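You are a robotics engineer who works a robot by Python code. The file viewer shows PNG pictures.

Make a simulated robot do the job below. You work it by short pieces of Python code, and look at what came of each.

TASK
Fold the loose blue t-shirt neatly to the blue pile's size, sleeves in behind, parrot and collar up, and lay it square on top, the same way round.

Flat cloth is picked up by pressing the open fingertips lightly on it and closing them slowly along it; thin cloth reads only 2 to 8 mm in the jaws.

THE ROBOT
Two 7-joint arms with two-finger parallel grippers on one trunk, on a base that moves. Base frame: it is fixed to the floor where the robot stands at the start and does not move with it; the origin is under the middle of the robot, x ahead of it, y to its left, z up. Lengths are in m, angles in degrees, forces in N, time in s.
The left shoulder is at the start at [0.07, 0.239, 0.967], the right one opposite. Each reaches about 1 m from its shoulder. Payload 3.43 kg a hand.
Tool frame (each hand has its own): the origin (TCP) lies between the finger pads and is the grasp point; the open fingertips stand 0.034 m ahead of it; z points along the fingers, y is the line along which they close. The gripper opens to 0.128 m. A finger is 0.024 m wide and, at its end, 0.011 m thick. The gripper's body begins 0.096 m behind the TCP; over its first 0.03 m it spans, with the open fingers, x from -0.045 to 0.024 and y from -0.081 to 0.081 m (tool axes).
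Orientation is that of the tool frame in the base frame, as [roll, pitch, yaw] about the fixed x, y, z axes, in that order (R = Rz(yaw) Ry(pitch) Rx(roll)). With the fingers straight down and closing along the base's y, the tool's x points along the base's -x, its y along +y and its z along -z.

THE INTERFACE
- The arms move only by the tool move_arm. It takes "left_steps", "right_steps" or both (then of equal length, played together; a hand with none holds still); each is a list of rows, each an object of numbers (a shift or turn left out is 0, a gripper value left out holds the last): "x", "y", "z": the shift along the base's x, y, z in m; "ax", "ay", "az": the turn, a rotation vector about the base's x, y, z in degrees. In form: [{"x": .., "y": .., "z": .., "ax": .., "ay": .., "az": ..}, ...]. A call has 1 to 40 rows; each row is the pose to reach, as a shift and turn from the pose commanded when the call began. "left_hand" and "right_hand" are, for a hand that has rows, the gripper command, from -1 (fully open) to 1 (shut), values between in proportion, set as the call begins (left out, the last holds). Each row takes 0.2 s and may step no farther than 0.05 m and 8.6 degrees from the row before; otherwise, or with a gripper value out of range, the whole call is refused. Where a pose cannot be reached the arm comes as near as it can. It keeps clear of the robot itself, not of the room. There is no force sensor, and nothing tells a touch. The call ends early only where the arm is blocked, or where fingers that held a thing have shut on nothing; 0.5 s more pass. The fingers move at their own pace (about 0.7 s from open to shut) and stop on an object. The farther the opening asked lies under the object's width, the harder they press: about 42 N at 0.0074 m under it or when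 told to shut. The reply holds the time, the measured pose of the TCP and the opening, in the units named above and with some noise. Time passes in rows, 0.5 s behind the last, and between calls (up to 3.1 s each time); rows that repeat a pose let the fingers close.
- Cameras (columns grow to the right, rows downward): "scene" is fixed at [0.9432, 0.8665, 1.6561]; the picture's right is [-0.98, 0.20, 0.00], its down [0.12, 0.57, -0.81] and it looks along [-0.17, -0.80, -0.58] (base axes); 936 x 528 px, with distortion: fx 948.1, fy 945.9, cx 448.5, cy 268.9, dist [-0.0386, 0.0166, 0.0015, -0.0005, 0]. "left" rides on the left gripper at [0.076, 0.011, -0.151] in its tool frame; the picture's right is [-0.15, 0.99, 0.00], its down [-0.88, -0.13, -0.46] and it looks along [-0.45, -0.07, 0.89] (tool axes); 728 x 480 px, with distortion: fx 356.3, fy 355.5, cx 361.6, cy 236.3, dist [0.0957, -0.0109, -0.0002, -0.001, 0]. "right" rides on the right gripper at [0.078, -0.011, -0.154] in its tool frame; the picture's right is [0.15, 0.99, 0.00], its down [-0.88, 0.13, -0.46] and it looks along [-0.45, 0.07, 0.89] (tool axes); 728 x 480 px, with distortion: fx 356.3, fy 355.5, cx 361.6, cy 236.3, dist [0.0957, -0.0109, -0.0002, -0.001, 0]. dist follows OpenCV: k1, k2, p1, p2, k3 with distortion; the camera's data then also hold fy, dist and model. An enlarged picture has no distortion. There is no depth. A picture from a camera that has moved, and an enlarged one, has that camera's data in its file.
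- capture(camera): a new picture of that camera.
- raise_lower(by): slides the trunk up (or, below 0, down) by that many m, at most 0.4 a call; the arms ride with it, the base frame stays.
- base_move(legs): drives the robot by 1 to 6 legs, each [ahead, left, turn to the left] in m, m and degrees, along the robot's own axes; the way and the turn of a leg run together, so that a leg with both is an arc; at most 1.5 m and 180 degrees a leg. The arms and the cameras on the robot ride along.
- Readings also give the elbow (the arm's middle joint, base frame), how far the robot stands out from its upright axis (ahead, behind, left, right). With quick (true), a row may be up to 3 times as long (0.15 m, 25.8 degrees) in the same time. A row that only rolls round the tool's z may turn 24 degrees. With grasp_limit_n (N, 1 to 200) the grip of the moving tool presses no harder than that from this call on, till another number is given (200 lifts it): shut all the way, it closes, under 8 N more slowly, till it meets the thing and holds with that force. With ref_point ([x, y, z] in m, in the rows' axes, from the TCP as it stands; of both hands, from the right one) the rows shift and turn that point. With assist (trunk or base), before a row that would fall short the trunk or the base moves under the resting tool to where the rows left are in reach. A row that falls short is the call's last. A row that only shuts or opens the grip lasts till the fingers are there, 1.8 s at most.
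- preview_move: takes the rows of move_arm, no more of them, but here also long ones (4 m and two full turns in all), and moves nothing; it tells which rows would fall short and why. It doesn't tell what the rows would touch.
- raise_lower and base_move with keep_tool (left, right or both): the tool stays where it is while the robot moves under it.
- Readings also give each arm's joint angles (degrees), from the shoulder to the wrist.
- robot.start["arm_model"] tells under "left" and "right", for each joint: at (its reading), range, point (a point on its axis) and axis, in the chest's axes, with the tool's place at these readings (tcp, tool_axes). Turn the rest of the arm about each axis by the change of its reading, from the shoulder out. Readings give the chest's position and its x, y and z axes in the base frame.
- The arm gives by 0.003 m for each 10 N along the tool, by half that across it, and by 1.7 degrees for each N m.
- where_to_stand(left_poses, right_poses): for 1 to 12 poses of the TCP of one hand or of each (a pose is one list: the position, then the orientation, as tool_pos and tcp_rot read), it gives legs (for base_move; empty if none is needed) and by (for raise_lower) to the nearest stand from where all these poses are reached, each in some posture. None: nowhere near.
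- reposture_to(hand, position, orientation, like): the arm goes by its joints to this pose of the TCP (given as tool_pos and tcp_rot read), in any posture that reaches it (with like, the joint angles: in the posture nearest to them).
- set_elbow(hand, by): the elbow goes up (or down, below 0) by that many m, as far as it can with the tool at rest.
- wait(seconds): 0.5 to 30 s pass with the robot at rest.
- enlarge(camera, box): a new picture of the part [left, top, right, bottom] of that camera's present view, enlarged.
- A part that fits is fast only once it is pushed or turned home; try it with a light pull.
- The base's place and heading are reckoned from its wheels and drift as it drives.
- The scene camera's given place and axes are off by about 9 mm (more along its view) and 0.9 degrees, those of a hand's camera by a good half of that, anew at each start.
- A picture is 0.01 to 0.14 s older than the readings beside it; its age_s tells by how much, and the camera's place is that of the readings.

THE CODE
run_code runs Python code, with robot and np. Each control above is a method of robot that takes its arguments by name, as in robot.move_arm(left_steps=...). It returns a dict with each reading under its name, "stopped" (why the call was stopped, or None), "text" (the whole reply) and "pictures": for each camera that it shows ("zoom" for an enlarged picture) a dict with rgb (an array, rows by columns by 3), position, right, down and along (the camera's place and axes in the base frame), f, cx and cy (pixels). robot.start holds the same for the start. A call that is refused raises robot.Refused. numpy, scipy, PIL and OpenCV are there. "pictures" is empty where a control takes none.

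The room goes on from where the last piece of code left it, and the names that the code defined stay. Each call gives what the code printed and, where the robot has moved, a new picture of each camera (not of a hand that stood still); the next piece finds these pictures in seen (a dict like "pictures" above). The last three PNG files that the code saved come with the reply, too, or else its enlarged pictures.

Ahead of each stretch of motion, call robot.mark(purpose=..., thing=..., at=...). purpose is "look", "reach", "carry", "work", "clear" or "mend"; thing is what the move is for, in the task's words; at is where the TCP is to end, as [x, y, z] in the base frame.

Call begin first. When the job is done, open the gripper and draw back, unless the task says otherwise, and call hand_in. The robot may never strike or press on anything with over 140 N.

Request:
begin()

```text
The code runs in /workdir/runs/start0.
time: 0.0
left_tool_pos: [0.6576, 0.2464, 1.1071]
left_tcp_rot: [-180.0, -0.1, 180.0]
left_width: 0.128
left_joint angles: [137.4, 23.1, -123.8, 60.4, -47.8, 102.3, -151.1]
left_elbow: [0.358, 0.382, 1.252]
right_tool_pos: [0.4376, -0.2857, 1.0323]
right_tcp_rot: [180.0, -0.1, -180.0]
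right_width: 0.128
right_joint angles: [146.1, 51.4, -111.9, 114.4, -50.3, 98.3, -120.9]
right_elbow: [0.242, -0.555, 1.201]
trunk travel left (down, up): [-0.447, 0.493]
robot x, y, heading: [-0.0001, 0.0004, -0.0]
stands out: [0.71, 0.3, 0.47, 0.64]
chest position: [0.0035, -0.0005, 0.9662]
chest axes: [[1.0, 0.0, -0.0036], [0.0, 1.0, 0.0005], [0.0036, -0.0005, 1.0]]
at 0 s; pictures: scene, right, left
```

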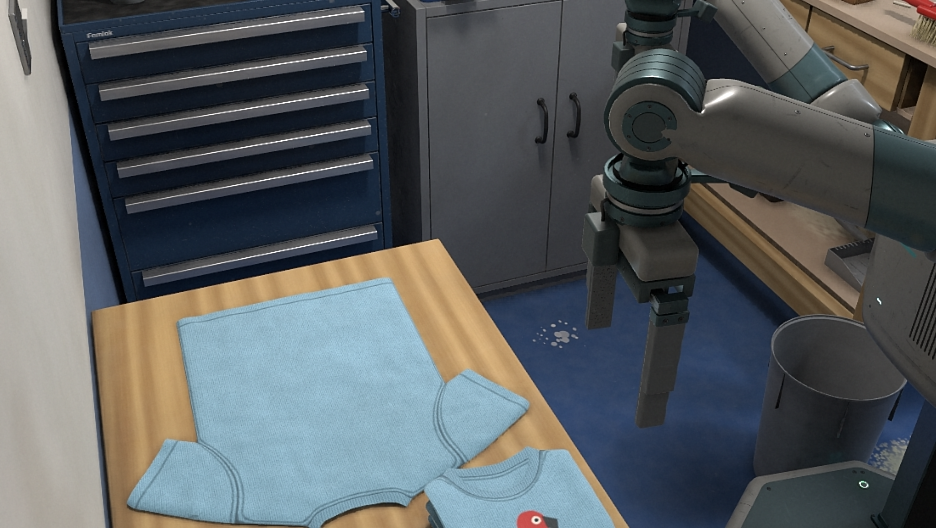

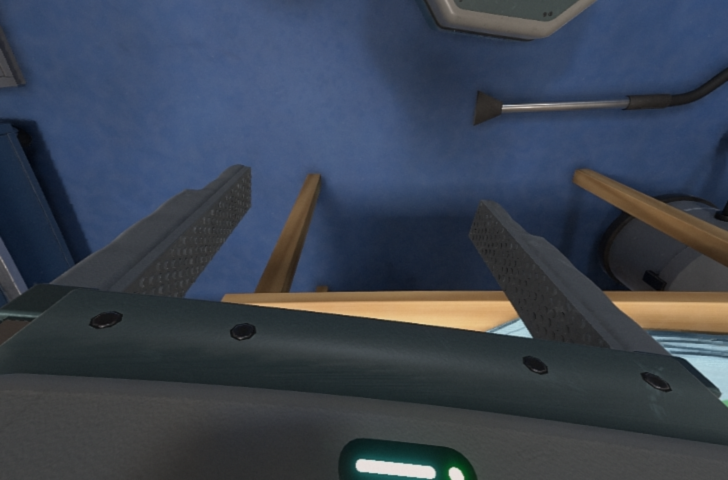

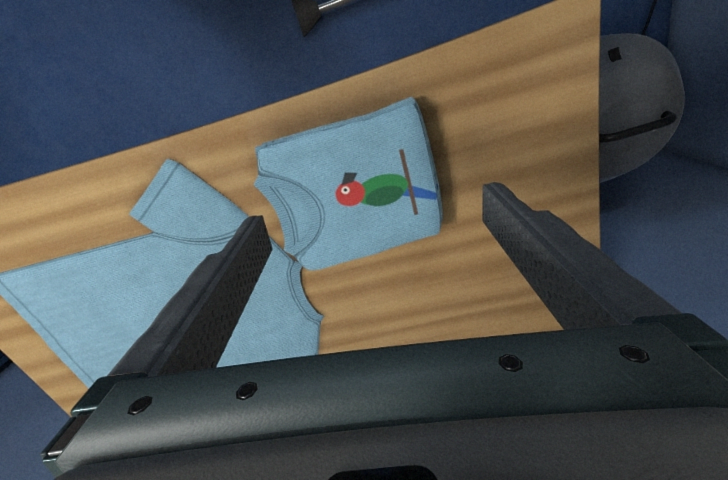

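```python
import numpy as np, cv2
from PIL import Image
st=robot.start
print(st.keys())
for k,p in st['pictures'].items():
    print(k,{a:(b if a!='rgb' else b.shape) for a,b in p.items()})
print(st['arm_model'])
print(st['text'])
r=robot.enlarge(camera='scene',box=[80,220,640,528])
print(r['pictures'].keys())
r=robot.enlarge(camera='left',box=[230,70,470,300])
```

```text
dict_keys(['stopped', 'text', 'time', 'left_tool_pos', 'left_tcp_rot', 'left_width', 'left_joint angles', 'left_elbow', 'right_tool_pos', 'right_tcp_rot', 'right_width', 'right_joint angles', 'right_elbow', 'trunk travel left (down, up)', 'robot x, y, heading', 'stands out', 'chest position', 'chest axes', 'pictures', 'arm_model'])
scene {'position': array([0.9432, 0.8665, 1.6561]), 'right': array([-0.979 ,  0.2039,  0.    ]), 'down': array([ 0.1186,  0.5694, -0.8135]), 'along': array([-0.1659, -0.7964, -0.5816]), 'f': 948.1, 'cx': 448.5, 'cy': 268.9, 'fy': 945.9, 'dist': array([-0.0386,  0.0166,  0.0015, -0.0005,  0.    ]), 'model': 'radial', 'age_s': 0.025, 'rgb': (528, 936, 3)}
right {'position': array([ 0.3596, -0.2972,  1.1863]), 'right': array([-0.1454,  0.9893,  0.0021]), 'down': array([0.8811, 0.1286, 0.4552]), 'along': array([ 0.4501,  0.0681, -0.8904]), 'f': 356.3, 'cx': 361.6, 'cy': 236.3, 'fy': 355.5, 'dist': array([ 0.0957, -0.0109, -0.0002, -0.001 ,  0.    ]), 'model': 'radial', 'age_s': 0.02, 'rgb': (480, 728, 3)}
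left {'position': array([0.5819, 0.2589, 1.2582]), 'right': array([0.1469, 0.9892, 0.0022]), 'down': array([ 0.8809, -0.1319,  0.4546]), 'along': array([ 0.45  , -0.0649, -0.8907]), 'f': 356.3, 'cx': 361.6, 'cy': 236.3, 'fy': 355.5, 'dist': array([ 0.0957, -0.0109, -0.0002, -0.001 ,  0.    ]), 'model': 'radial', 'age_s': 0.032, 'rgb': (480, 728, 3)}
{'left': {'at': [137.35, 23.07, -123.78, 60.43, -47.84, 102.27, -151.12], 'range': [[-66.0, 170.0], [-23.0, 147.0], [-147.0, 147.0], [2.0, 144.0], [-164.0, 164.0], [-115.0, 115.0], [-172.0, 172.0]], 'point': [[0.0665, 0.1638, 0.0005], [0.0665, 0.24, 0.0005], [0.1463, 0.2904, 0.0877], [0.353, 0.3831, 0.2869], [0.4525, 0.3557, 0.3318], [0.6481, 0.2478, 0.3817], [0.6484, 0.2477, 0.3267]], 'axis': [[0.0, -1.0, 0.0005], [-0.738, 0.0004, 0.6748], [-0.6208, -0.3923, -0.6788], [0.4663, 0.5112, -0.722], [-0.8545, 0.4716, -0.218], [0.4827, 0.8758, 0.0022], [-0.0061, 0.0008, 1.0]], 'slides': [False, False, False, False, False, False, False], 'tcp': [0.6495, 0.2476, 0.1457], 'tool_axes': [[-1.0, -0.0002, -0.0061], [-0.0002, 1.0, -0.0008], [0.0061, -0.0008, -1.0]]}, 'right': {'at': [146.08, 51.41, -111.94, 114.37, -50.33, 98.27, -120.87], 'range': [[-66.0, 170.0], [-23.0, 147.0], [-147.0, 147.0], [2.0, 144.0], [-164.0, 164.0], [-115.0, 115.0], [-172.0, 172.0]], 'point': [[0.0665, -0.1628, 0.0007], [0.0665, -0.2389, 0.0007], [0.111, -0.3393, 0.0675], [0.2381, -0.5548, 0.2361], [0.3126, -0.4787, 0.2726], [0.4286, -0.2842, 0.306], [0.429, -0.2843, 0.251]], 'axis': [[0.0, -1.0, 0.0005], [0.8318, -0.0003, -0.555], [0.3462, -0.7814, 0.5193], [-0.6094, 0.2335, 0.7577], [0.5069, 0.8496, 0.1459], [-0.8583, 0.5131, -0.006], [0.0062, -0.0013, -1.0]], 'slides': [False, False, False, False, False, False, False], 'tcp': [0.4301, -0.2845, 0.07], 'tool_axes':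 [[-1.0, 0.0, -0.0062], [0.0, 1.0, -0.0013], [0.0062, -0.0013, -1.0]]}}
time: 0.0
left_tool_pos: [0.6576, 0.2464, 1.1071]
left_tcp_rot: [-180.0, -0.1, 180.0]
left_width: 0.128
left_joint angles: [137.4, 23.1, -123.8, 60.4, -47.8, 102.3, -151.1]
left_elbow: [0.358, 0.382, 1.252]
right_tool_pos: [0.4376, -0.2857, 1.0323]
right_tcp_rot: [180.0, -0.1, -180.0]
right_width: 0.128
right_joint angles: [146.1, 51.4, -111.9, 114.4, -50.3, 98.3, -120.9]
right_elbow: [0.242, -0.555, 1.201]
trunk travel left (down, up): [-0.447, 0.493]
robot x, y, heading: [-0.0001, 0.0004, -0.0]
stands out: [0.71, 0.3, 0.47, 0.64]
chest position: [0.0035, -0.0005, 0.9662]
chest axes: [[1.0, 0.0, -0.0036], [0.0, 1.0, 0.0005], [0.0036, -0.0005, 1.0]]
dict_keys(['zoom'])
at 0 s; pictures: 002_zoom.png, 003_zoom.png
```

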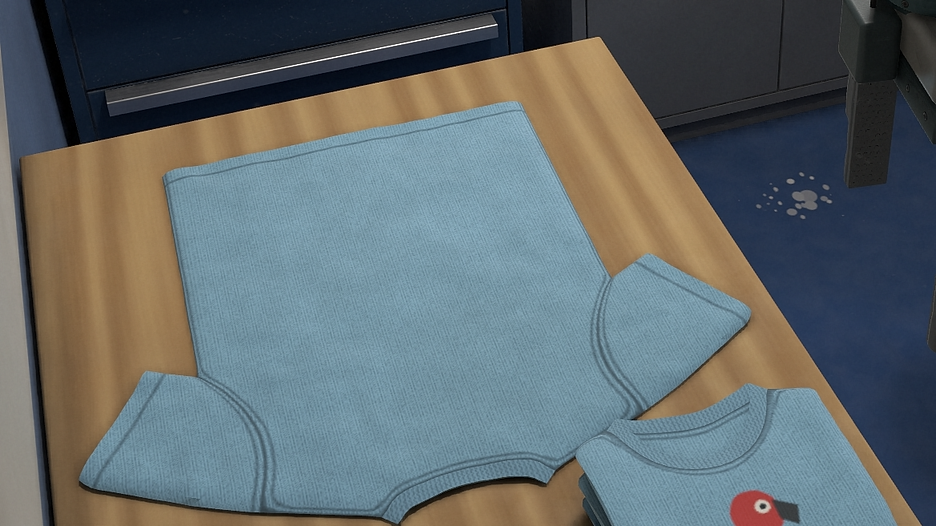

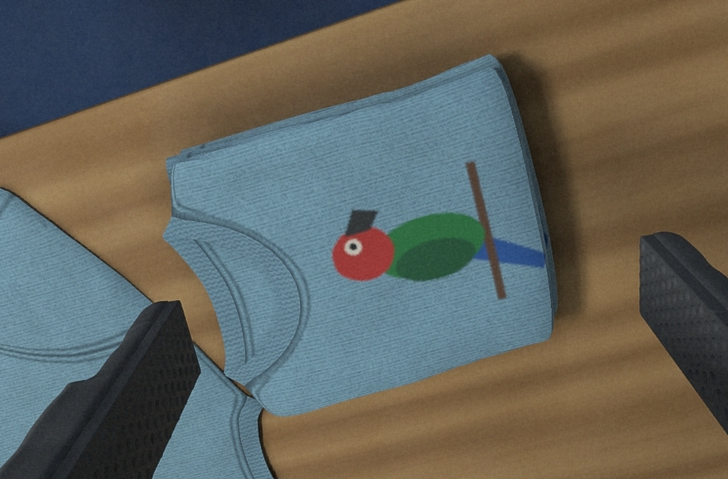

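```python
def K(p): return np.array([[p['f'],0,p['cx']],[0,p.get('fy',p['f']),p['cy']],[0,0,1.]])
def Rm(p): return np.array([p['right'],p['down'],p['along']],float)
def ray(p,uv):
    d=p.get('dist',None)
    pt=cv2.undistortPoints(np.array([[uv]],float),K(p),None if d is None else np.array(d,float))[0,0]
    v=Rm(p).T@np.array([pt[0],pt[1],1]); return v/np.linalg.norm(v)
def onz(p,uv,z):
    v=ray(p,uv); o=np.array(p['position']); return o+v*(z-o[2])/v[2]
def proj(p,X):
    X=np.atleast_2d(np.array(X,float)); c=(X-np.array(p['position']))@Rm(p).T
    d=p.get('dist',None)
    uv,_=cv2.projectPoints(c,np.zeros(3),np.zeros(3),K(p),np.zeros(5) if d is None else np.array(d,float)); return uv[:,0]
def tri(obs):
    A=np.zeros((3,3));b=np.zeros(3)
    for p,uv in obs:
        v=ray(p,uv);M=np.eye(3)-np.outer(v,v);A+=M;b+=M@np.array(p['position'])
    X=np.linalg.solve(A,b)
    return X,[round(float(np.linalg.norm(np.cross(X-np.array(p['position']),ray(p,uv)))),4) for p,uv in obs]
S0=st['pictures']['scene'];L0=st['pictures']['left'];R0=st['pictures']['right']
def crop(p,box,s,name):
    im=Image.fromarray(p['rgb']).crop(box); im=im.resize((im.width*s,im.height*s),Image.BICUBIC); im.save(name)
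np.set_printoptions(precision=4,suppress=True)
print('sleeve cuff a',tri([(S0,(529,404)),(L0,(168,158))]))
print('sleeve cuff b',tri([(S0,(467,369)),(L0,(131,214))]))
print('armpit',tri([(S0,(445,383)),(L0,(153,233))]))
print('hem near',tri([(S0,(390,278)),(L0,(-3,273))]))
print('eye',tri([(S0,(536,520)),(L0,(346,189))]))
print('collar far',tri([(S0,(319,527)),(L0,(323,319))]))
zl=robot.enlarge(camera='left',box=[0,120,360,420])['pictures']['zoom']
zs=robot.enlarge(camera='scene',box=[380,340,660,528])['pictures']['zoom']
print({a:(b if a!='rgb' else b.shape) for a,b in zl.items()})
```

```text
sleeve cuff a (array([0.6625, 0.009 , 0.8053]), [0.0059, 0.0059])
sleeve cuff b (array([ 0.7268, -0.0619,  0.8143]), [0.004, 0.004])
armpit (array([ 0.7595, -0.0509,  0.8064]), [0.005, 0.005])
hem near (array([ 0.793 , -0.2836,  0.8083]), [0.0034, 0.0034])
eye (array([0.7185, 0.2239, 0.8446]), [0.0066, 0.0066])
collar far (array([0.9471, 0.147 , 0.8004]), [0.0069, 0.0069])
{'position': array([0.5819, 0.2589, 1.2582]), 'right': array([0.1469, 0.9892, 0.0022]), 'down': array([ 0.8809, -0.1319,  0.4546]), 'along': array([ 0.45  , -0.0649, -0.8907]), 'f': 577.8, 'cx': 585.3, 'cy': 187.1, 'age_s': 0.032, 'rgb': (479, 728, 3)}
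at 0 s; pictures: 004_zoom.png, 005_zoom.png
```

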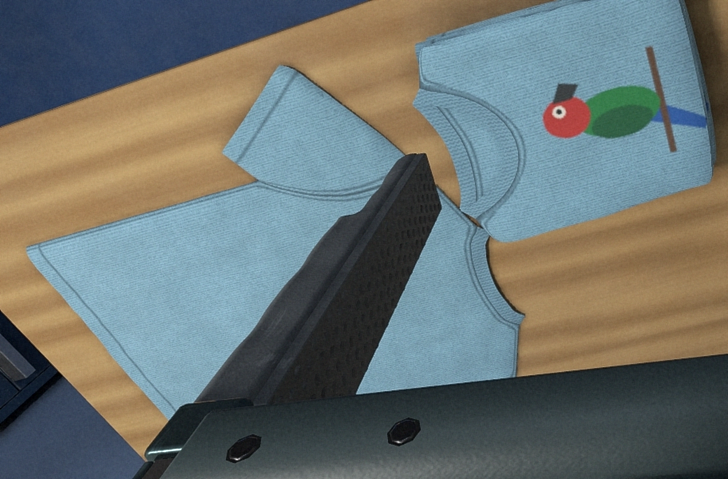

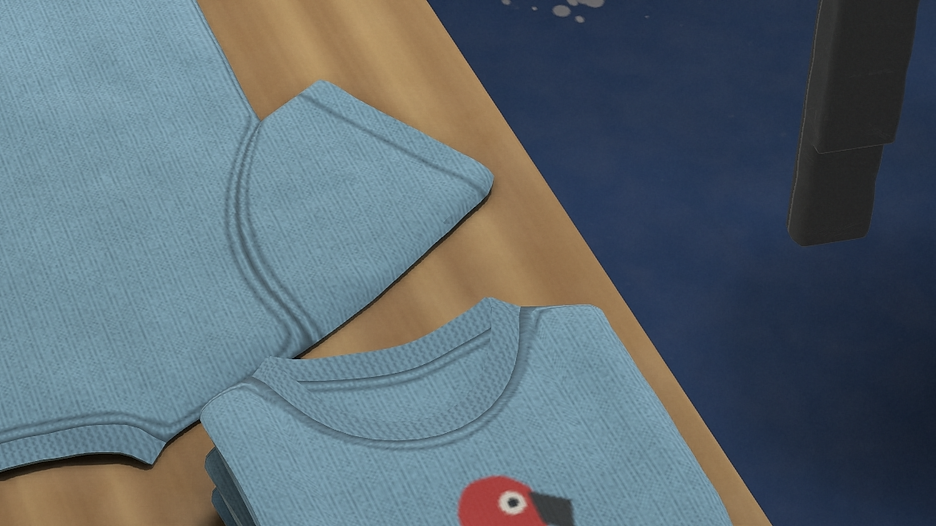

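```python
def ortho(p,z,xr=(0.55,1.30),yr=(-0.45,0.65),res=0.001,grid=True,name=None):
    # image: up = +x, left = +y
    xs=np.arange(xr[1],xr[0],-res); ys=np.arange(yr[1],yr[0],-res)
    Y,X=np.meshgrid(ys,xs)
    P=np.stack([X,Y,np.full_like(X,z)],-1).reshape(-1,3)
    c=(P-np.array(p['position']))@Rm(p).T
    x=c[:,0]/c[:,2];y=c[:,1]/c[:,2];r2=x*x+y*y
    d=p.get('dist',None)
    if d is not None:
        k=1+d[0]*r2+d[1]*r2**2
        x,y=x*k+2*d[2]*x*y+d[3]*(r2+2*x*x), y*k+d[2]*(r2+2*y*y)+2*d[3]*x*y
    u=p['f']*x+p['cx'];v=p.get('fy',p['f'])*y+p['cy']
    bad=(c[:,2]<=0)|(r2>2.5);u[bad]=-10
    im=cv2.remap(p['rgb'],u.reshape(X.shape).astype('f4'),v.reshape(X.shape).astype('f4'),cv2.INTER_CUBIC)
    if grid:
        for gx in np.arange(np.ceil(xr[0]/.05)*.05,xr[1],.05):
            r=int(round((xr[1]-gx)/res)); ov=im.copy(); cv2.line(ov,(0,r),(im.shape[1],r),(255,255,0),1); im=cv2.addWeighted(ov,.25,im,.75,0); cv2.putText(im,'%.2f'%gx,(2,r-2),0,.4,(255,255,255),1)
        for gy in np.arange(np.ceil(yr[0]/.05)*.05,yr[1],.05):
            cc=int(round((yr[1]-gy)/res)); ov=im.copy(); cv2.line(ov,(cc,0),(cc,im.shape[0]),(255,255,0),1); im=cv2.addWeighted(ov,.25,im,.75,0); cv2.putText(im,'%.2f'%gy,(cc+2,12),0,.4,(255,255,255),1)
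    if name: Image.fromarray(im).save(name)
    return im
ortho(S0,0.805,name='oS.png');ortho(L0,0.805,name='oL.png');ortho(L0,0.842,xr=(.55,.9),yr=(.05,.45),res=.0005,name='oLp.png')
```

```text
at 0 s; pictures: oS.png, oL.png, oLp.png
```

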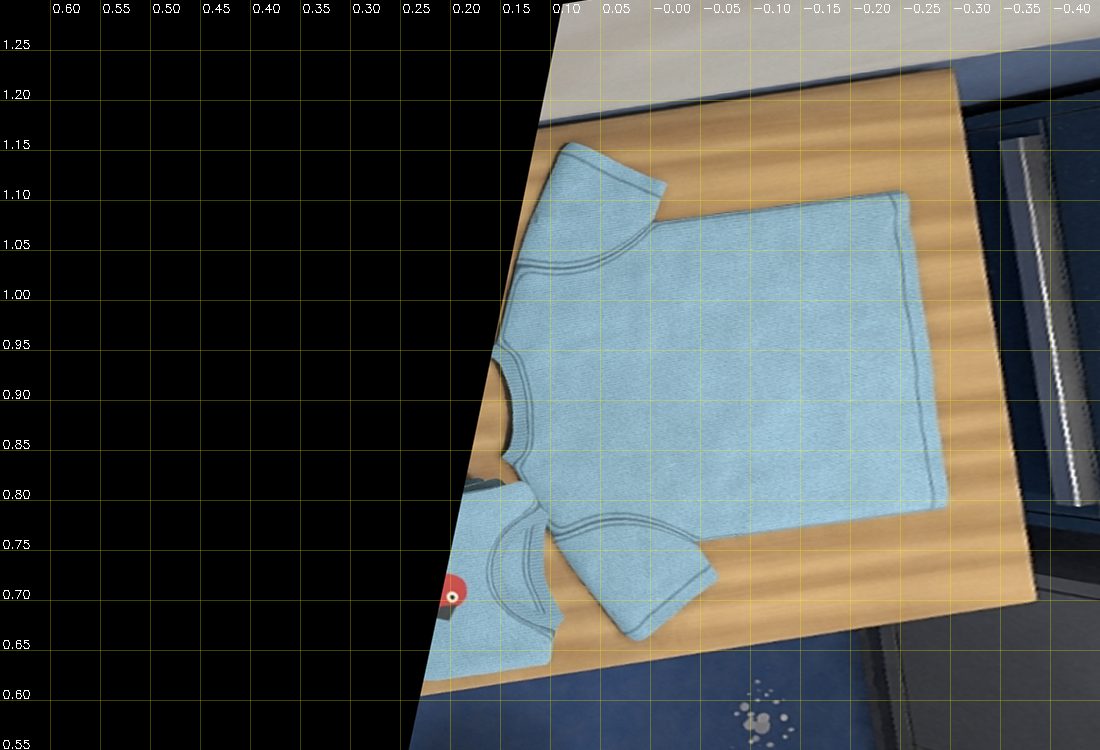

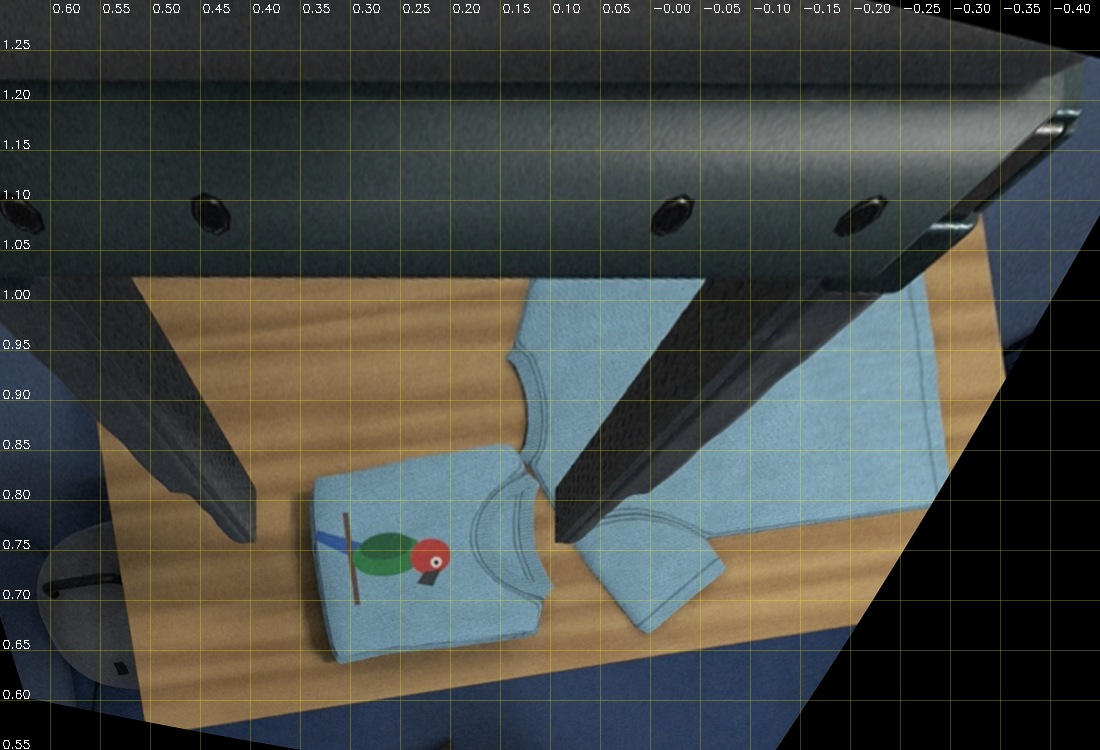

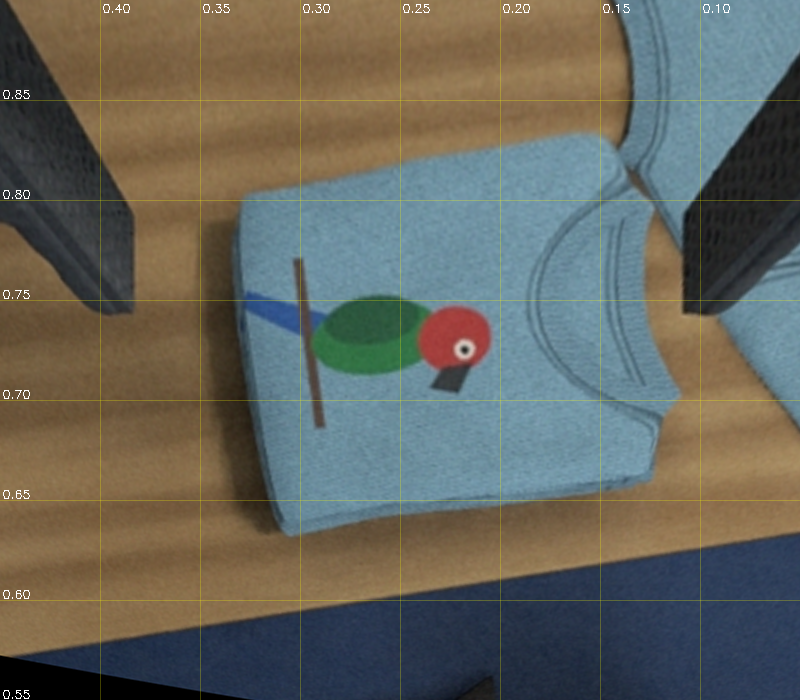

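```python
ortho(R0,0.0,xr=(-0.2,1.3),yr=(-1.0,1.2),res=.002,name='fR.png');ortho(L0,0.0,xr=(-0.2,1.3),yr=(-1.0,1.2),res=.002,name='fL.png')
crop(R0,(400,0,728,300),3,'cR.png')
for n,uv in dict(noz1=(477,91),noz2=(474,124),noz3=(502,108),tube=(630,103),hose=(727,73),legR=(316,175),legL=(580,175),base1=(442,29),base2=(530,40),base3=(596,0)).items():
    print(n,onz(R0,uv,0.0),onz(R0,uv,0.03),onz(R0,uv,0.1))
print(onz(L0,(304,36),0.0),onz(L0,(318,8),0.02))
print(tri([(R0,(474,124)),(L0,(304,36))]))
```

```text
noz1 [0.4175 0.0682 0.    ] [0.416 0.059 0.03 ] [0.4126 0.0374 0.1   ]
noz2 [0.5109 0.0883 0.    ] [0.5071 0.0786 0.03  ] [0.4981 0.0558 0.1   ]
noz3 [ 0.4543  0.1588 -0.    ] [0.4519 0.1472 0.03  ] [0.4463 0.1203 0.1   ]
tube [0.3971 0.5262 0.    ] [0.3962 0.5054 0.03  ] [0.394  0.4568 0.1   ]
hose [0.2949 0.7428 0.    ] [0.2966 0.7165 0.03  ] [0.3004 0.6551 0.1   ]
legR [ 0.7483 -0.3951  0.    ] [ 0.7384 -0.3926  0.03  ] [ 0.7155 -0.3868  0.1   ]
legL [0.6262 0.4818 0.    ] [0.6195 0.4621 0.03  ] [0.6038 0.4161 0.1   ]
base1 [ 0.278 -0.078  0.   ] [ 0.2801 -0.0835  0.03  ] [ 0.2849 -0.0965  0.1   ]
base2 [0.2734 0.1737 0.    ] [0.2756 0.1618 0.03  ] [0.2807 0.134  0.1   ]
base3 [0.1686 0.3088 0.    ] [0.1734 0.2934 0.03  ] [0.1847 0.2577 0.1   ]
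[0.5216 0.0959 0.    ] [0.4627 0.1537 0.02  ]
(array([ 0.5171,  0.0943, -0.0223]), [0.0036, 0.0036])
at 0 s; pictures: fR.png, fL.png, cR.png
```

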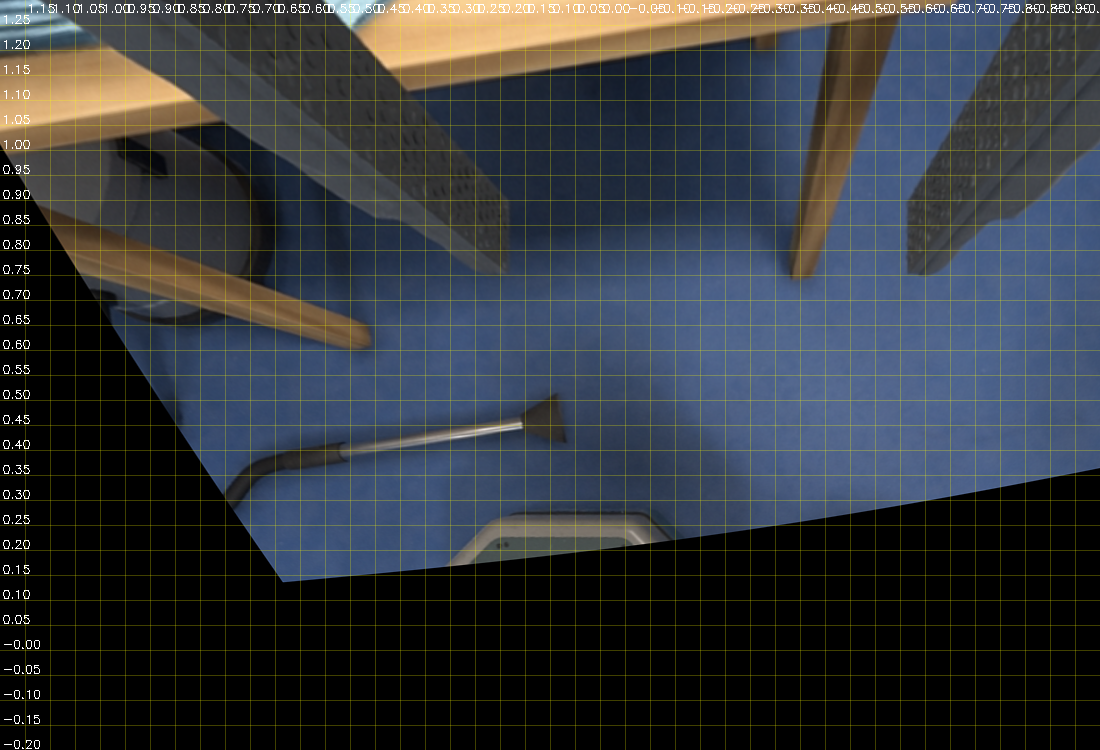

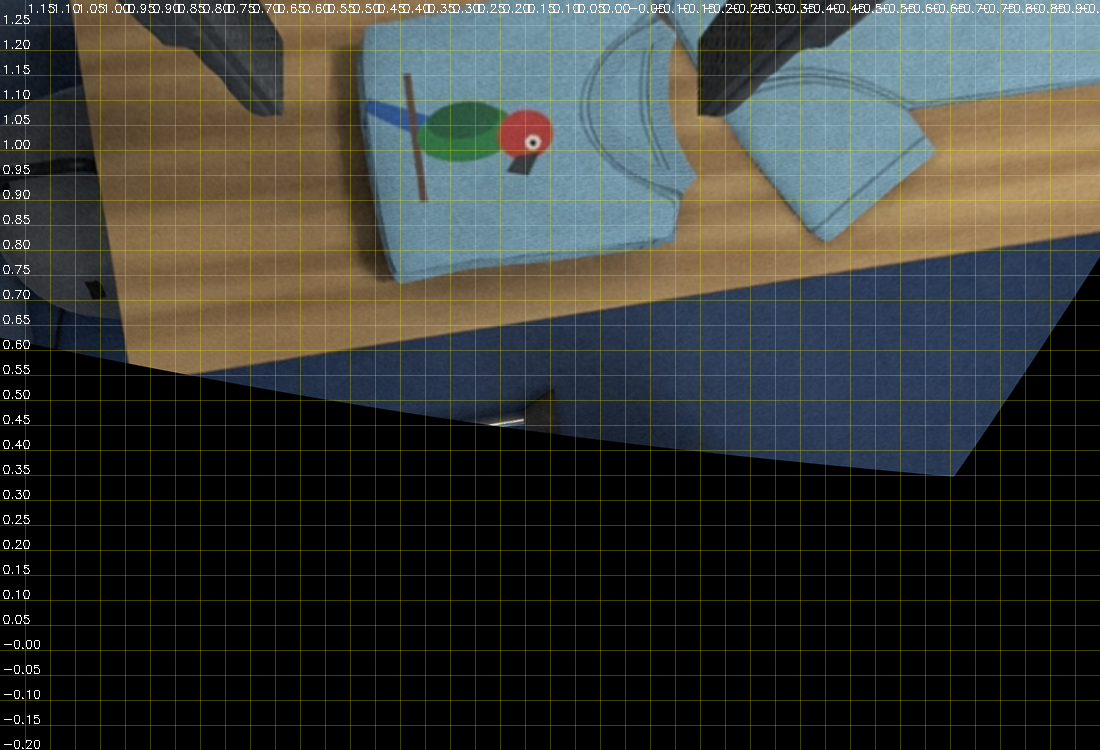

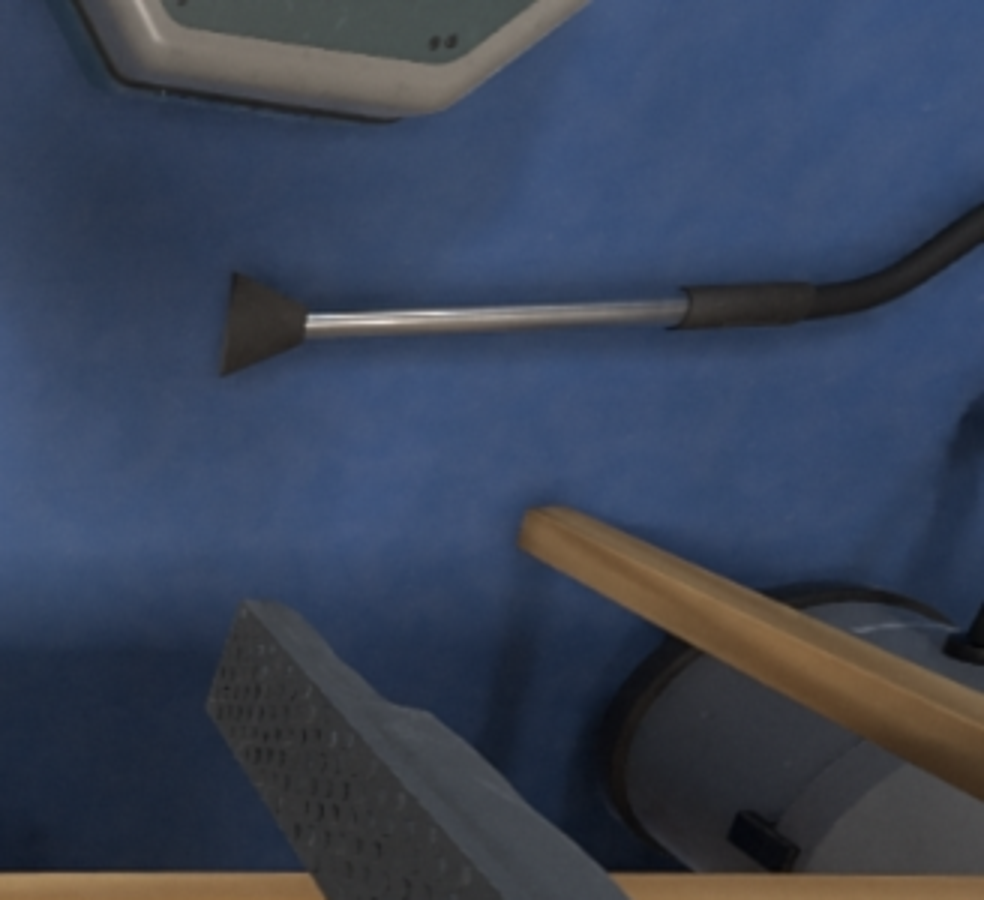

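```python
for n,uv in dict(greyA=(483,298),greyB=(585,277),binbase=(790,480),splat=(558,333),bench=(690,218),bench2=(800,315)).items(): print(n,onz(S0,uv,0))
for n,uv in dict(blueR=(30,122),blueR2=(85,272),grey=(25,82),grey2=(0,88),grey3=(0,25)).items(): print(n,onz(R0,uv,0))
for z in (0.8,0.9,1.0): print(z,onz(S0,(62,25),z),onz(S0,(370,0),z),onz(S0,(415,10),z))
for z in (0.1,0.15,0.2): print('base',z,[onz(S0,uv,z) for uv in [(755,478),(860,461),(724,527)]])
from scipy.spatial.transform import Rotation as Rot
from scipy.optimize import least_squares
AM=st['arm_model']
def fk(side,q,full=False):
    m=AM[side]; R=np.eye(3); t=np.zeros(3); pts=[]
    for i in range(7):
        p=np.array(m['point'][i]); a=np.array(m['axis'][i]); a=a/np.linalg.norm(a)
        pts.append(R@p+t)
        Ri=Rot.from_rotvec(a*np.radians(q[i]-m['at'][i])).as_matrix()
        t=R@(p-Ri@p)+t; R=R@Ri
    P=R@np.array(m['tcp'])+t; A=R@np.array(m['tool_axes']).T
    return (P,A,np.array(pts)) if full else (P,A)
for e in (2,10,20,30,45,60):
    q=list(AM['left']['at']);q[3]=e
    P,A,pts=fk('left',q,True); print(e,np.linalg.norm(pts[5]-pts[1]),np.linalg.norm(P-pts[5]))
robot.enlarge(camera='scene',box=[560,0,936,440]);robot.enlarge(camera='scene',box=[0,0,460,330])
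```

```text
greyA [ 0.403  -1.2396 -0.    ]
greyB [ 0.0822 -1.2781  0.    ]
binbase [-0.128  -0.4227  0.    ]
splat [ 0.2383 -1.0432 -0.    ]
bench [-0.3582 -1.5212  0.    ]
bench2 [-0.4565 -0.9797  0.    ]
blueR [ 0.72   -1.2507  0.    ]
blueR2 [ 1.2568 -1.2057  0.    ]
grey [ 0.6062 -1.2322  0.    ]
grey2 [ 0.6353 -1.3015  0.    ]
grey3 [ 0.4715 -1.2507  0.    ]
0.8 [ 1.4194 -1.515   0.8   ] [ 0.6529 -1.5255  0.8   ] [ 0.5515 -1.4293  0.8   ]
0.9 [ 1.3637 -1.2368  0.9   ] [ 0.6868 -1.2461  0.9   ] [ 0.5973 -1.1611  0.9   ]
1.0 [ 1.3081 -0.9586  1.    ] [ 0.7208 -0.9667  1.    ] [ 0.643  -0.8929  1.    ]
base 0.1 [array([ 0.0085, -0.3661,  0.1   ]), array([-0.243 , -0.3628,  0.1   ]), array([ 0.1319, -0.2568,  0.1   ])]
base 0.15 [array([ 0.0386, -0.3265,  0.15  ]), array([-0.2049, -0.3233,  0.15  ]), array([ 0.158 , -0.2207,  0.15  ])]
base 0.2 [array([ 0.0686, -0.2869,  0.2   ]), array([-0.1668, -0.2838,  0.2   ]), array([ 0.1841, -0.1846,  0.2   ])]
2 0.7660388011429007 0.2360042372500969
10 0.7678298722791083 0.2360042372500968
20 0.7648836322520323 0.2360042372500968
30 0.7562001591720985 0.23600423725009684
45 0.7325810529442293 0.23600423725009687
60 0.696643069859045 0.2360042372500969
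at 0 s; pictures: 006_zoom.png, 007_zoom.png
```

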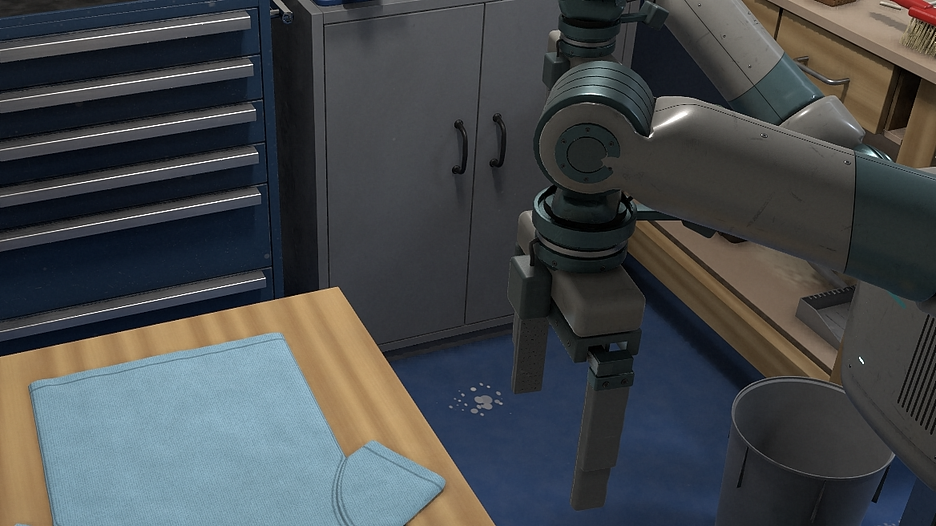

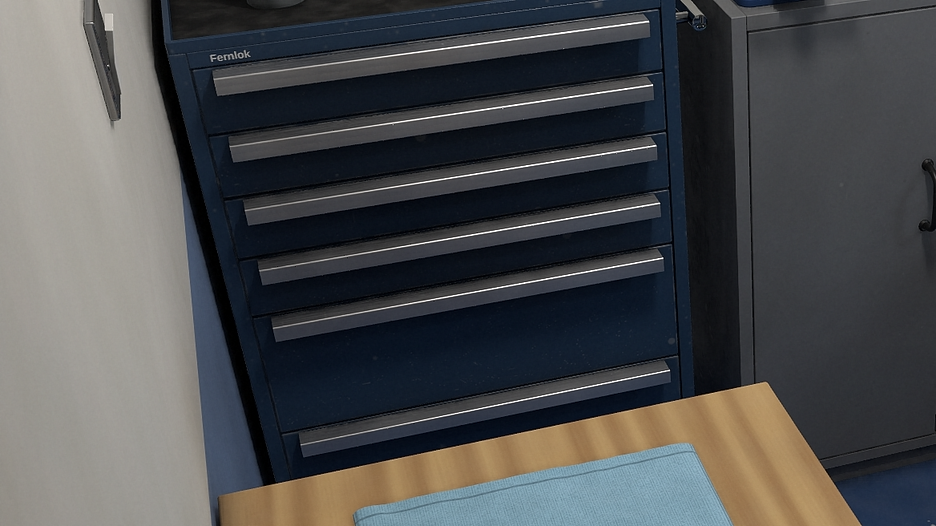

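```python
for z in (0.25,0.3,0.35,0.4):
    a=onz(S0,(772,345),z);b=onz(S0,(906,375),z);c=onz(S0,(838,402),z);print(z,(a+b)/2,np.linalg.norm(a-b)/2,c)
print('bin foot left',onz(S0,(754,460),0))
def Rz(d): return Rot.from_euler('z',d,degrees=True).as_matrix()
def toolR(yaw,tilt_axis=None,tilt=0):
    R=Rot.from_euler('xyz',[180,0,yaw],degrees=True).as_matrix()
    if tilt: R=Rot.from_rotvec(np.radians(tilt)*np.array(tilt_axis)).as_matrix()@R
    return R
def ik(side,P,R,q0,base,zc):
    Rb=Rz(base[2]); Pc=Rb.T@(np.array(P)-np.array([base[0],base[1],zc])); Rc=Rb.T@R
    rg=np.array(AM[side]['range'])
    def f(q):
        p,A=fk(side,q); return np.r_[(p-Pc)*100,Rot.from_matrix(A@Rc.T).as_rotvec()*30,(q-q0)*0.002]
    s=least_squares(f,np.clip(q0,rg[:,0]+1,rg[:,1]-1),bounds=(rg[:,0],rg[:,1]))
    p,A,pts=fk(side,s.x,True)
    return s.x,np.linalg.norm(p-Pc),Rb@pts[3]+np.array([base[0],base[1],zc])
th=7.3;U=Rz(th)[:,0];V=Rz(th)[:,1]
for base in [(0.34,-0.28,7.3)]:
  for zc in (1.10,1.2):
    print(base,zc)
    for side,yaw,pts in [('left',270+th,[((0.69,0,0.84),0),((0.83,0,1.0),-15),((0.95,0.04,0.85),30),((1.08,0.02,0.84),0),((0.8,0,0.85),-50)]),('right',90+th,[((0.82,-0.28,0.84),0),((0.89,-0.28,0.85),30),((1.04,-0.28,0.84),0),((0.9,-0.28,0.85),-50)])]:
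        q=np.array(AM[side]['at'],float)
        for P,t in pts:
            q,e,el=ik(side,P,toolR(yaw,V,t),q,base,zc); print(side,P,t,q.round(0),round(e,4),el.round(2))
```

```text
0.25 [-0.2482 -0.5336  0.25  ] 0.14551794796193035 [-0.1754 -0.4083  0.25  ]
0.3 [-0.2059 -0.4838  0.3   ] 0.14034342452967324 [-0.1356 -0.3629  0.3   ]
0.35 [-0.1635 -0.434   0.35  ] 0.1351689010974164 [-0.0958 -0.3176  0.35  ]
0.4 [-0.1211 -0.3843  0.4   ] 0.12999437766515942 [-0.056  -0.2723  0.4   ]
bin foot left [-0.0749 -0.4974  0.    ]
(0.34, -0.28, 7.3) 1.1
left (0.69, 0, 0.84) 0 [ 111.   50. -122.  143.  -94.   70.    0.] 0.0 [0.62 0.31 1.19]
left (0.83, 0, 1.0) -15 [ 125.   46. -112.  126.  -83.   76.  -14.] 0.0 [0.61 0.28 1.27]
left (0.95, 0.04, 0.85) 30 [  94.   25. -109.   59.  -62.  103.  -57.] 0.0 [0.75 0.17 1.12]
left (1.08, 0.02, 0.84) 0 [  95.   20. -108.   56.  -76.   79.  -56.] 0.0 [0.77 0.14 1.13]
left (0.8, 0, 0.85) -50 [  67.   51.  -86.  144. -158.   95.   -1.] 0.0426 [0.61 0.31 0.99]
right (0.82, -0.28, 0.84) 0 [ 112.   20. -121.  120.  -82.   60.    2.] 0.0 [ 0.84 -0.58  1.24]
right (0.89, -0.28, 0.85) 30 [  97.   18. -110.   82.  -54.   89.  -32.] 0.0 [ 0.86 -0.56  1.15]
right (1.04, -0.28, 0.84) 0 [ 101.   17. -114.   76.  -74.   73.  -36.] 0.0 [ 0.86 -0.55  1.17]
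right (0.9, -0.28, 0.85) -50 [  89.   24. -108.  135. -150.   98.   24.] 0.0 [ 0.86 -0.6   1.08]
(0.34, -0.28, 7.3) 1.2
left (0.69, 0, 0.84) 0 [  88.   51. -115.  139. -111.   74.    1.] 0.0 [0.62 0.32 1.18]
left (0.83, 0, 1.0) -15 [ 105.   48. -104.  129.  -99.   79.   -8.] 0.0 [0.64 0.3  1.27]
left (0.95, 0.04, 0.85) 30 [ 81.  23. -98.  54. -75. 102. -59.] 0.0 [0.75 0.16 1.13]
left (1.08, 0.02, 0.84) 0 [ 83.  20. -98.  52. -89.  78. -57.] 0.0 [0.77 0.13 1.14]
left (0.8, 0, 0.85) -50 [ 100.   26. -147.  143. -164.   89.   50.] 0.0162 [0.74 0.19 1.24]
right (0.82, -0.28, 0.84) 0 [  92.   23. -113.  117.  -99.   69.    5.] 0.0 [ 0.86 -0.59  1.2 ]
right (0.89, -0.28, 0.85) 30 [  82.   18. -101.   78.  -68.   91.  -32.] 0.0 [ 0.86 -0.56  1.14]
right (1.04, -0.28, 0.84) 0 [  86.   18. -104.   73.  -89.   75.  -35.] 0.0 [ 0.86 -0.55  1.16]
right (0.9, -0.28, 0.85) -50 [  76.   24. -113.  128. -164.   96.   23.] 0.0 [ 0.84 -0.6   1.1 ]
at 0 s; pictures: none, as the robot has not moved
```

```python
for base in [(0.32,-0.29,7.3)]:
  for zc in (0.966,1.08):
    print(base,zc)
    for side,yaw,pts in [('left',270+th,[((0.69,0,0.84),0),((0.8,0,1.0),0),((0.95,0.04,0.85),30),((1.09,0.02,0.84),0),((0.8,0,0.85),-35)]),('right',90+th,[((0.82,-0.28,0.84),0),((0.89,-0.28,0.85),30),((1.05,-0.28,0.84),0),((0.9,-0.28,0.85),-40)])]:
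        q=np.array(AM[side]['at'],float)
        for P,t in pts:
            q,e,el=ik(side,P,toolR(yaw,V,t),q,base,zc); print(side,P,t,q.round(0),round(e,4),el.round(2))
```

```text
(0.32, -0.29, 7.3) 0.966
left (0.69, 0, 0.84) 0 [ 151.   37. -147.  136.  -61.   54.  -24.] 0.0 [0.52 0.23 1.26]
left (0.8, 0, 1.0) 0 [ 151.   33. -136.  105.  -44.   78.  -44.] 0.0 [0.53 0.19 1.28]
left (0.95, 0.04, 0.85) 30 [ 112.   16. -135.   49.  -38.  106.  -70.] 0.0 [0.74 0.1  1.1 ]
left (1.09, 0.02, 0.84) 0 [ 110.   10. -135.   38.  -45.   83.  -73.] 0.0 [0.75 0.06 1.09]
left (0.8, 0, 0.85) -35 [ 121.   51. -111.  142. -111.   78.    4.] 0.0 [0.57 0.3  1.11]
right (0.82, -0.28, 0.84) 0 [ 143.    6. -142.  113.  -38.   45.  -32.] 0.0 [ 0.69 -0.51  1.29]
right (0.89, -0.28, 0.85) 30 [ 122.    6. -137.   75.  -23.   88.  -51.] 0.0 [ 0.79 -0.5   1.18]
right (1.05, -0.28, 0.84) 0 [ 121.    4. -142.   64.  -36.   70.  -56.] 0.0 [ 0.79 -0.48  1.17]
right (0.9, -0.28, 0.85) -40 [ 125.   21. -118.  128. -114.   70.   23.] 0.0 [ 0.78 -0.6   1.19]
(0.32, -0.29, 7.3) 1.08
left (0.69, 0, 0.84) 0 [ 119.   49. -127.  139.  -88.   67.   -6.] 0.0 [0.59 0.29 1.21]
left (0.8, 0, 1.0) 0 [ 127.   44. -115.  115.  -65.   82.  -26.] 0.0 [0.59 0.26 1.27]
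left (0.95, 0.04, 0.85) 30 [  97.   21. -115.   51.  -57.  104.  -63.] 0.0 [0.74 0.13 1.12]
left (1.09, 0.02, 0.84) 0 [  97.   15. -115.   43.  -68.   80.  -66.] 0.0 [0.76 0.09 1.12]
left (0.8, 0, 0.85) -35 [  90.   53.  -98.  144. -132.   86.    4.] 0.0 [0.6  0.31 1.08]
right (0.82, -0.28, 0.84) 0 [ 119.   15. -128.  116.  -73.   54.   -5.] 0.0 [ 0.8  -0.56  1.27]
right (0.89, -0.28, 0.85) 30 [ 102.   14. -117.   77.  -47.   88.  -38.] 0.0 [ 0.84 -0.54  1.16]
right (1.05, -0.28, 0.84) 0 [ 104.   12. -121.   67.  -65.   71.  -43.] 0.0 [ 0.84 -0.52  1.17]
right (0.9, -0.28, 0.85) -40 [  99.   24. -109.  128. -132.   85.   21.] 0.0 [ 0.83 -0.61  1.13]
at 0 s; pictures: none, as the robot has not moved
```

```python
robot.mark(purpose='reach',thing='loose blue t-shirt',at=[0.94,0.04,1.22])
r=robot.raise_lower(by=0.11); print(r['text'])
L1=robot.capture(camera='left')['pictures']['left']; R1=robot.capture(camera='right')['pictures']['right']
r=robot.base_move(legs=[[0.27,-0.27,0],[0.05,-0.02,7.3]]); print(r['text'])
cur=r
```

```text
time: 2.0
left_tool_pos: [0.6578, 0.2465, 1.2165]
left_tcp_rot: [-180.0, -0.1, 180.0]
left_width: 0.128
left_joint angles: [137.3, 23.2, -123.7, 60.6, -47.9, 102.2, -151.0]
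left_elbow: [0.357, 0.383, 1.362]
right_tool_pos: [0.4383, -0.2857, 1.1414]
right_tcp_rot: [180.0, -0.1, -180.0]
right_width: 0.128
right_joint angles: [146.0, 51.4, -112.0, 114.5, -50.4, 98.1, -120.9]
right_elbow: [0.243, -0.555, 1.311]
trunk travel left (down, up): [-0.557, 0.383]
robot x, y, heading: [-0.0001, 0.0004, -0.0]
stands out: [0.71, 0.3, 0.47, 0.64]
chest position: [0.0041, -0.0007, 1.0767]
chest axes: [[1.0, 0.0, -0.0038], [0.0, 1.0, 0.0006], [0.0038, -0.0006, 1.0]]
time: 5.8
left_tool_pos: [0.9441, 0.041, 1.2183]
left_tcp_rot: [-180.0, 0.0, -172.2]
left_width: 0.128
left_joint angles: [137.4, 23.2, -123.7, 60.7, -47.9, 102.3, -151.0]
left_elbow: [0.629, 0.136, 1.363]
right_tool_pos: [0.7982, -0.5162, 1.1431]
right_tcp_rot: [-180.0, 0.0, -172.2]
right_width: 0.128
right_joint angles: [146.1, 51.5, -112.0, 114.5, -50.3, 98.2, -120.8]
right_elbow: [0.642, -0.81, 1.311]
trunk travel left (down, up): [-0.557, 0.383]
robot x, y, heading: [0.3323, -0.2922, 8.0]
stands out: [0.71, 0.3, 0.47, 0.64]
chest position: [0.3305, -0.292, 1.0767]
chest axes: [[0.9908, 0.135, -0.0027], [-0.135, 0.9909, 0.0005], [0.0027, -0.0001, 1.0]]
at 6 s; pictures: scene, right, left
```

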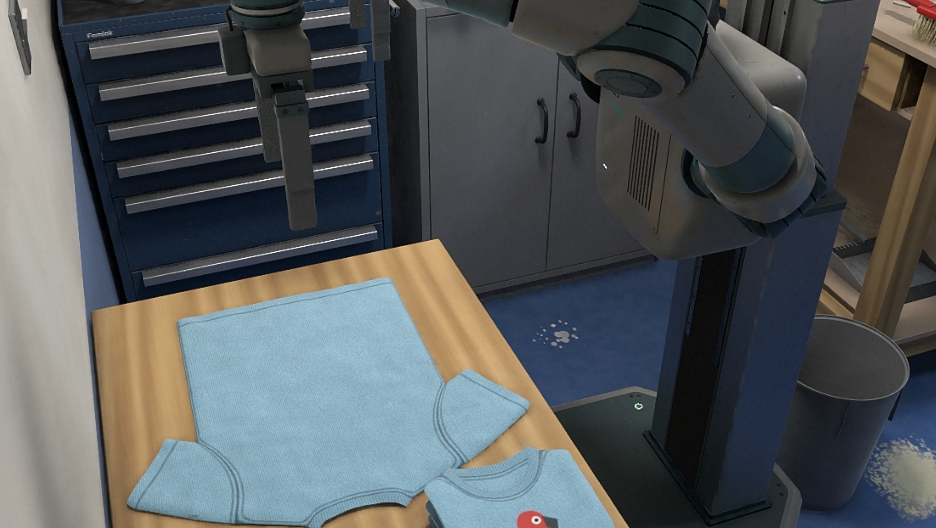

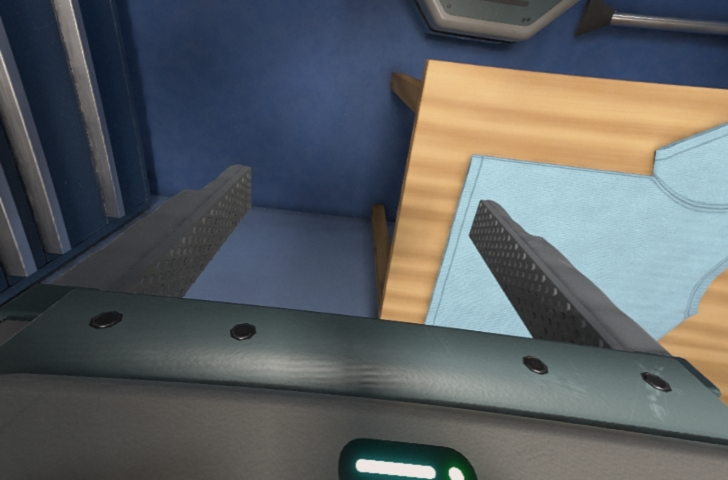

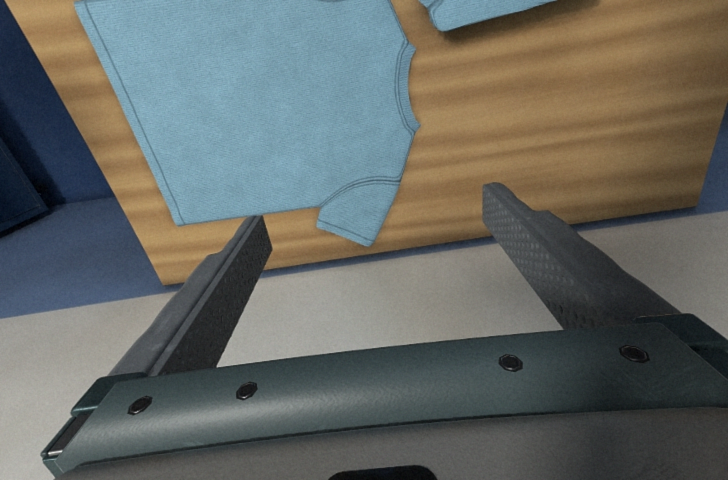

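```python
L2=seen['left'];R2=seen['right'];S2=seen['scene']
ortho(L2,0.805,name='oL.png');ortho(R2,0.805,name='oR.png');ortho(L1,0.805,name='oL1.png')
print('hem near',tri([(L2,(75,3)),(R2,(472,154))]))
print('collar near',tri([(L2,(416,49)),(R2,(697,314))]))
print('wall foot',onz(R2,(160,195),0),onz(R2,(370,219),0),onz(L2,(55,204),0),onz(L2,(110,196),0))
```

```text
hem near (array([ 0.8131, -0.3412,  0.7593]), [0.0056, 0.0056])
collar near (array([0.9071, 0.1022, 0.815 ]), [0.0424, 0.0424])
wall foot [ 1.4024 -1.1249  0.    ] [ 1.2767 -0.34    0.    ] [ 1.4107 -1.1518  0.    ] [ 1.3776 -0.9426  0.    ]
at 6 s; pictures: oL.png, oR.png, oL1.png
```

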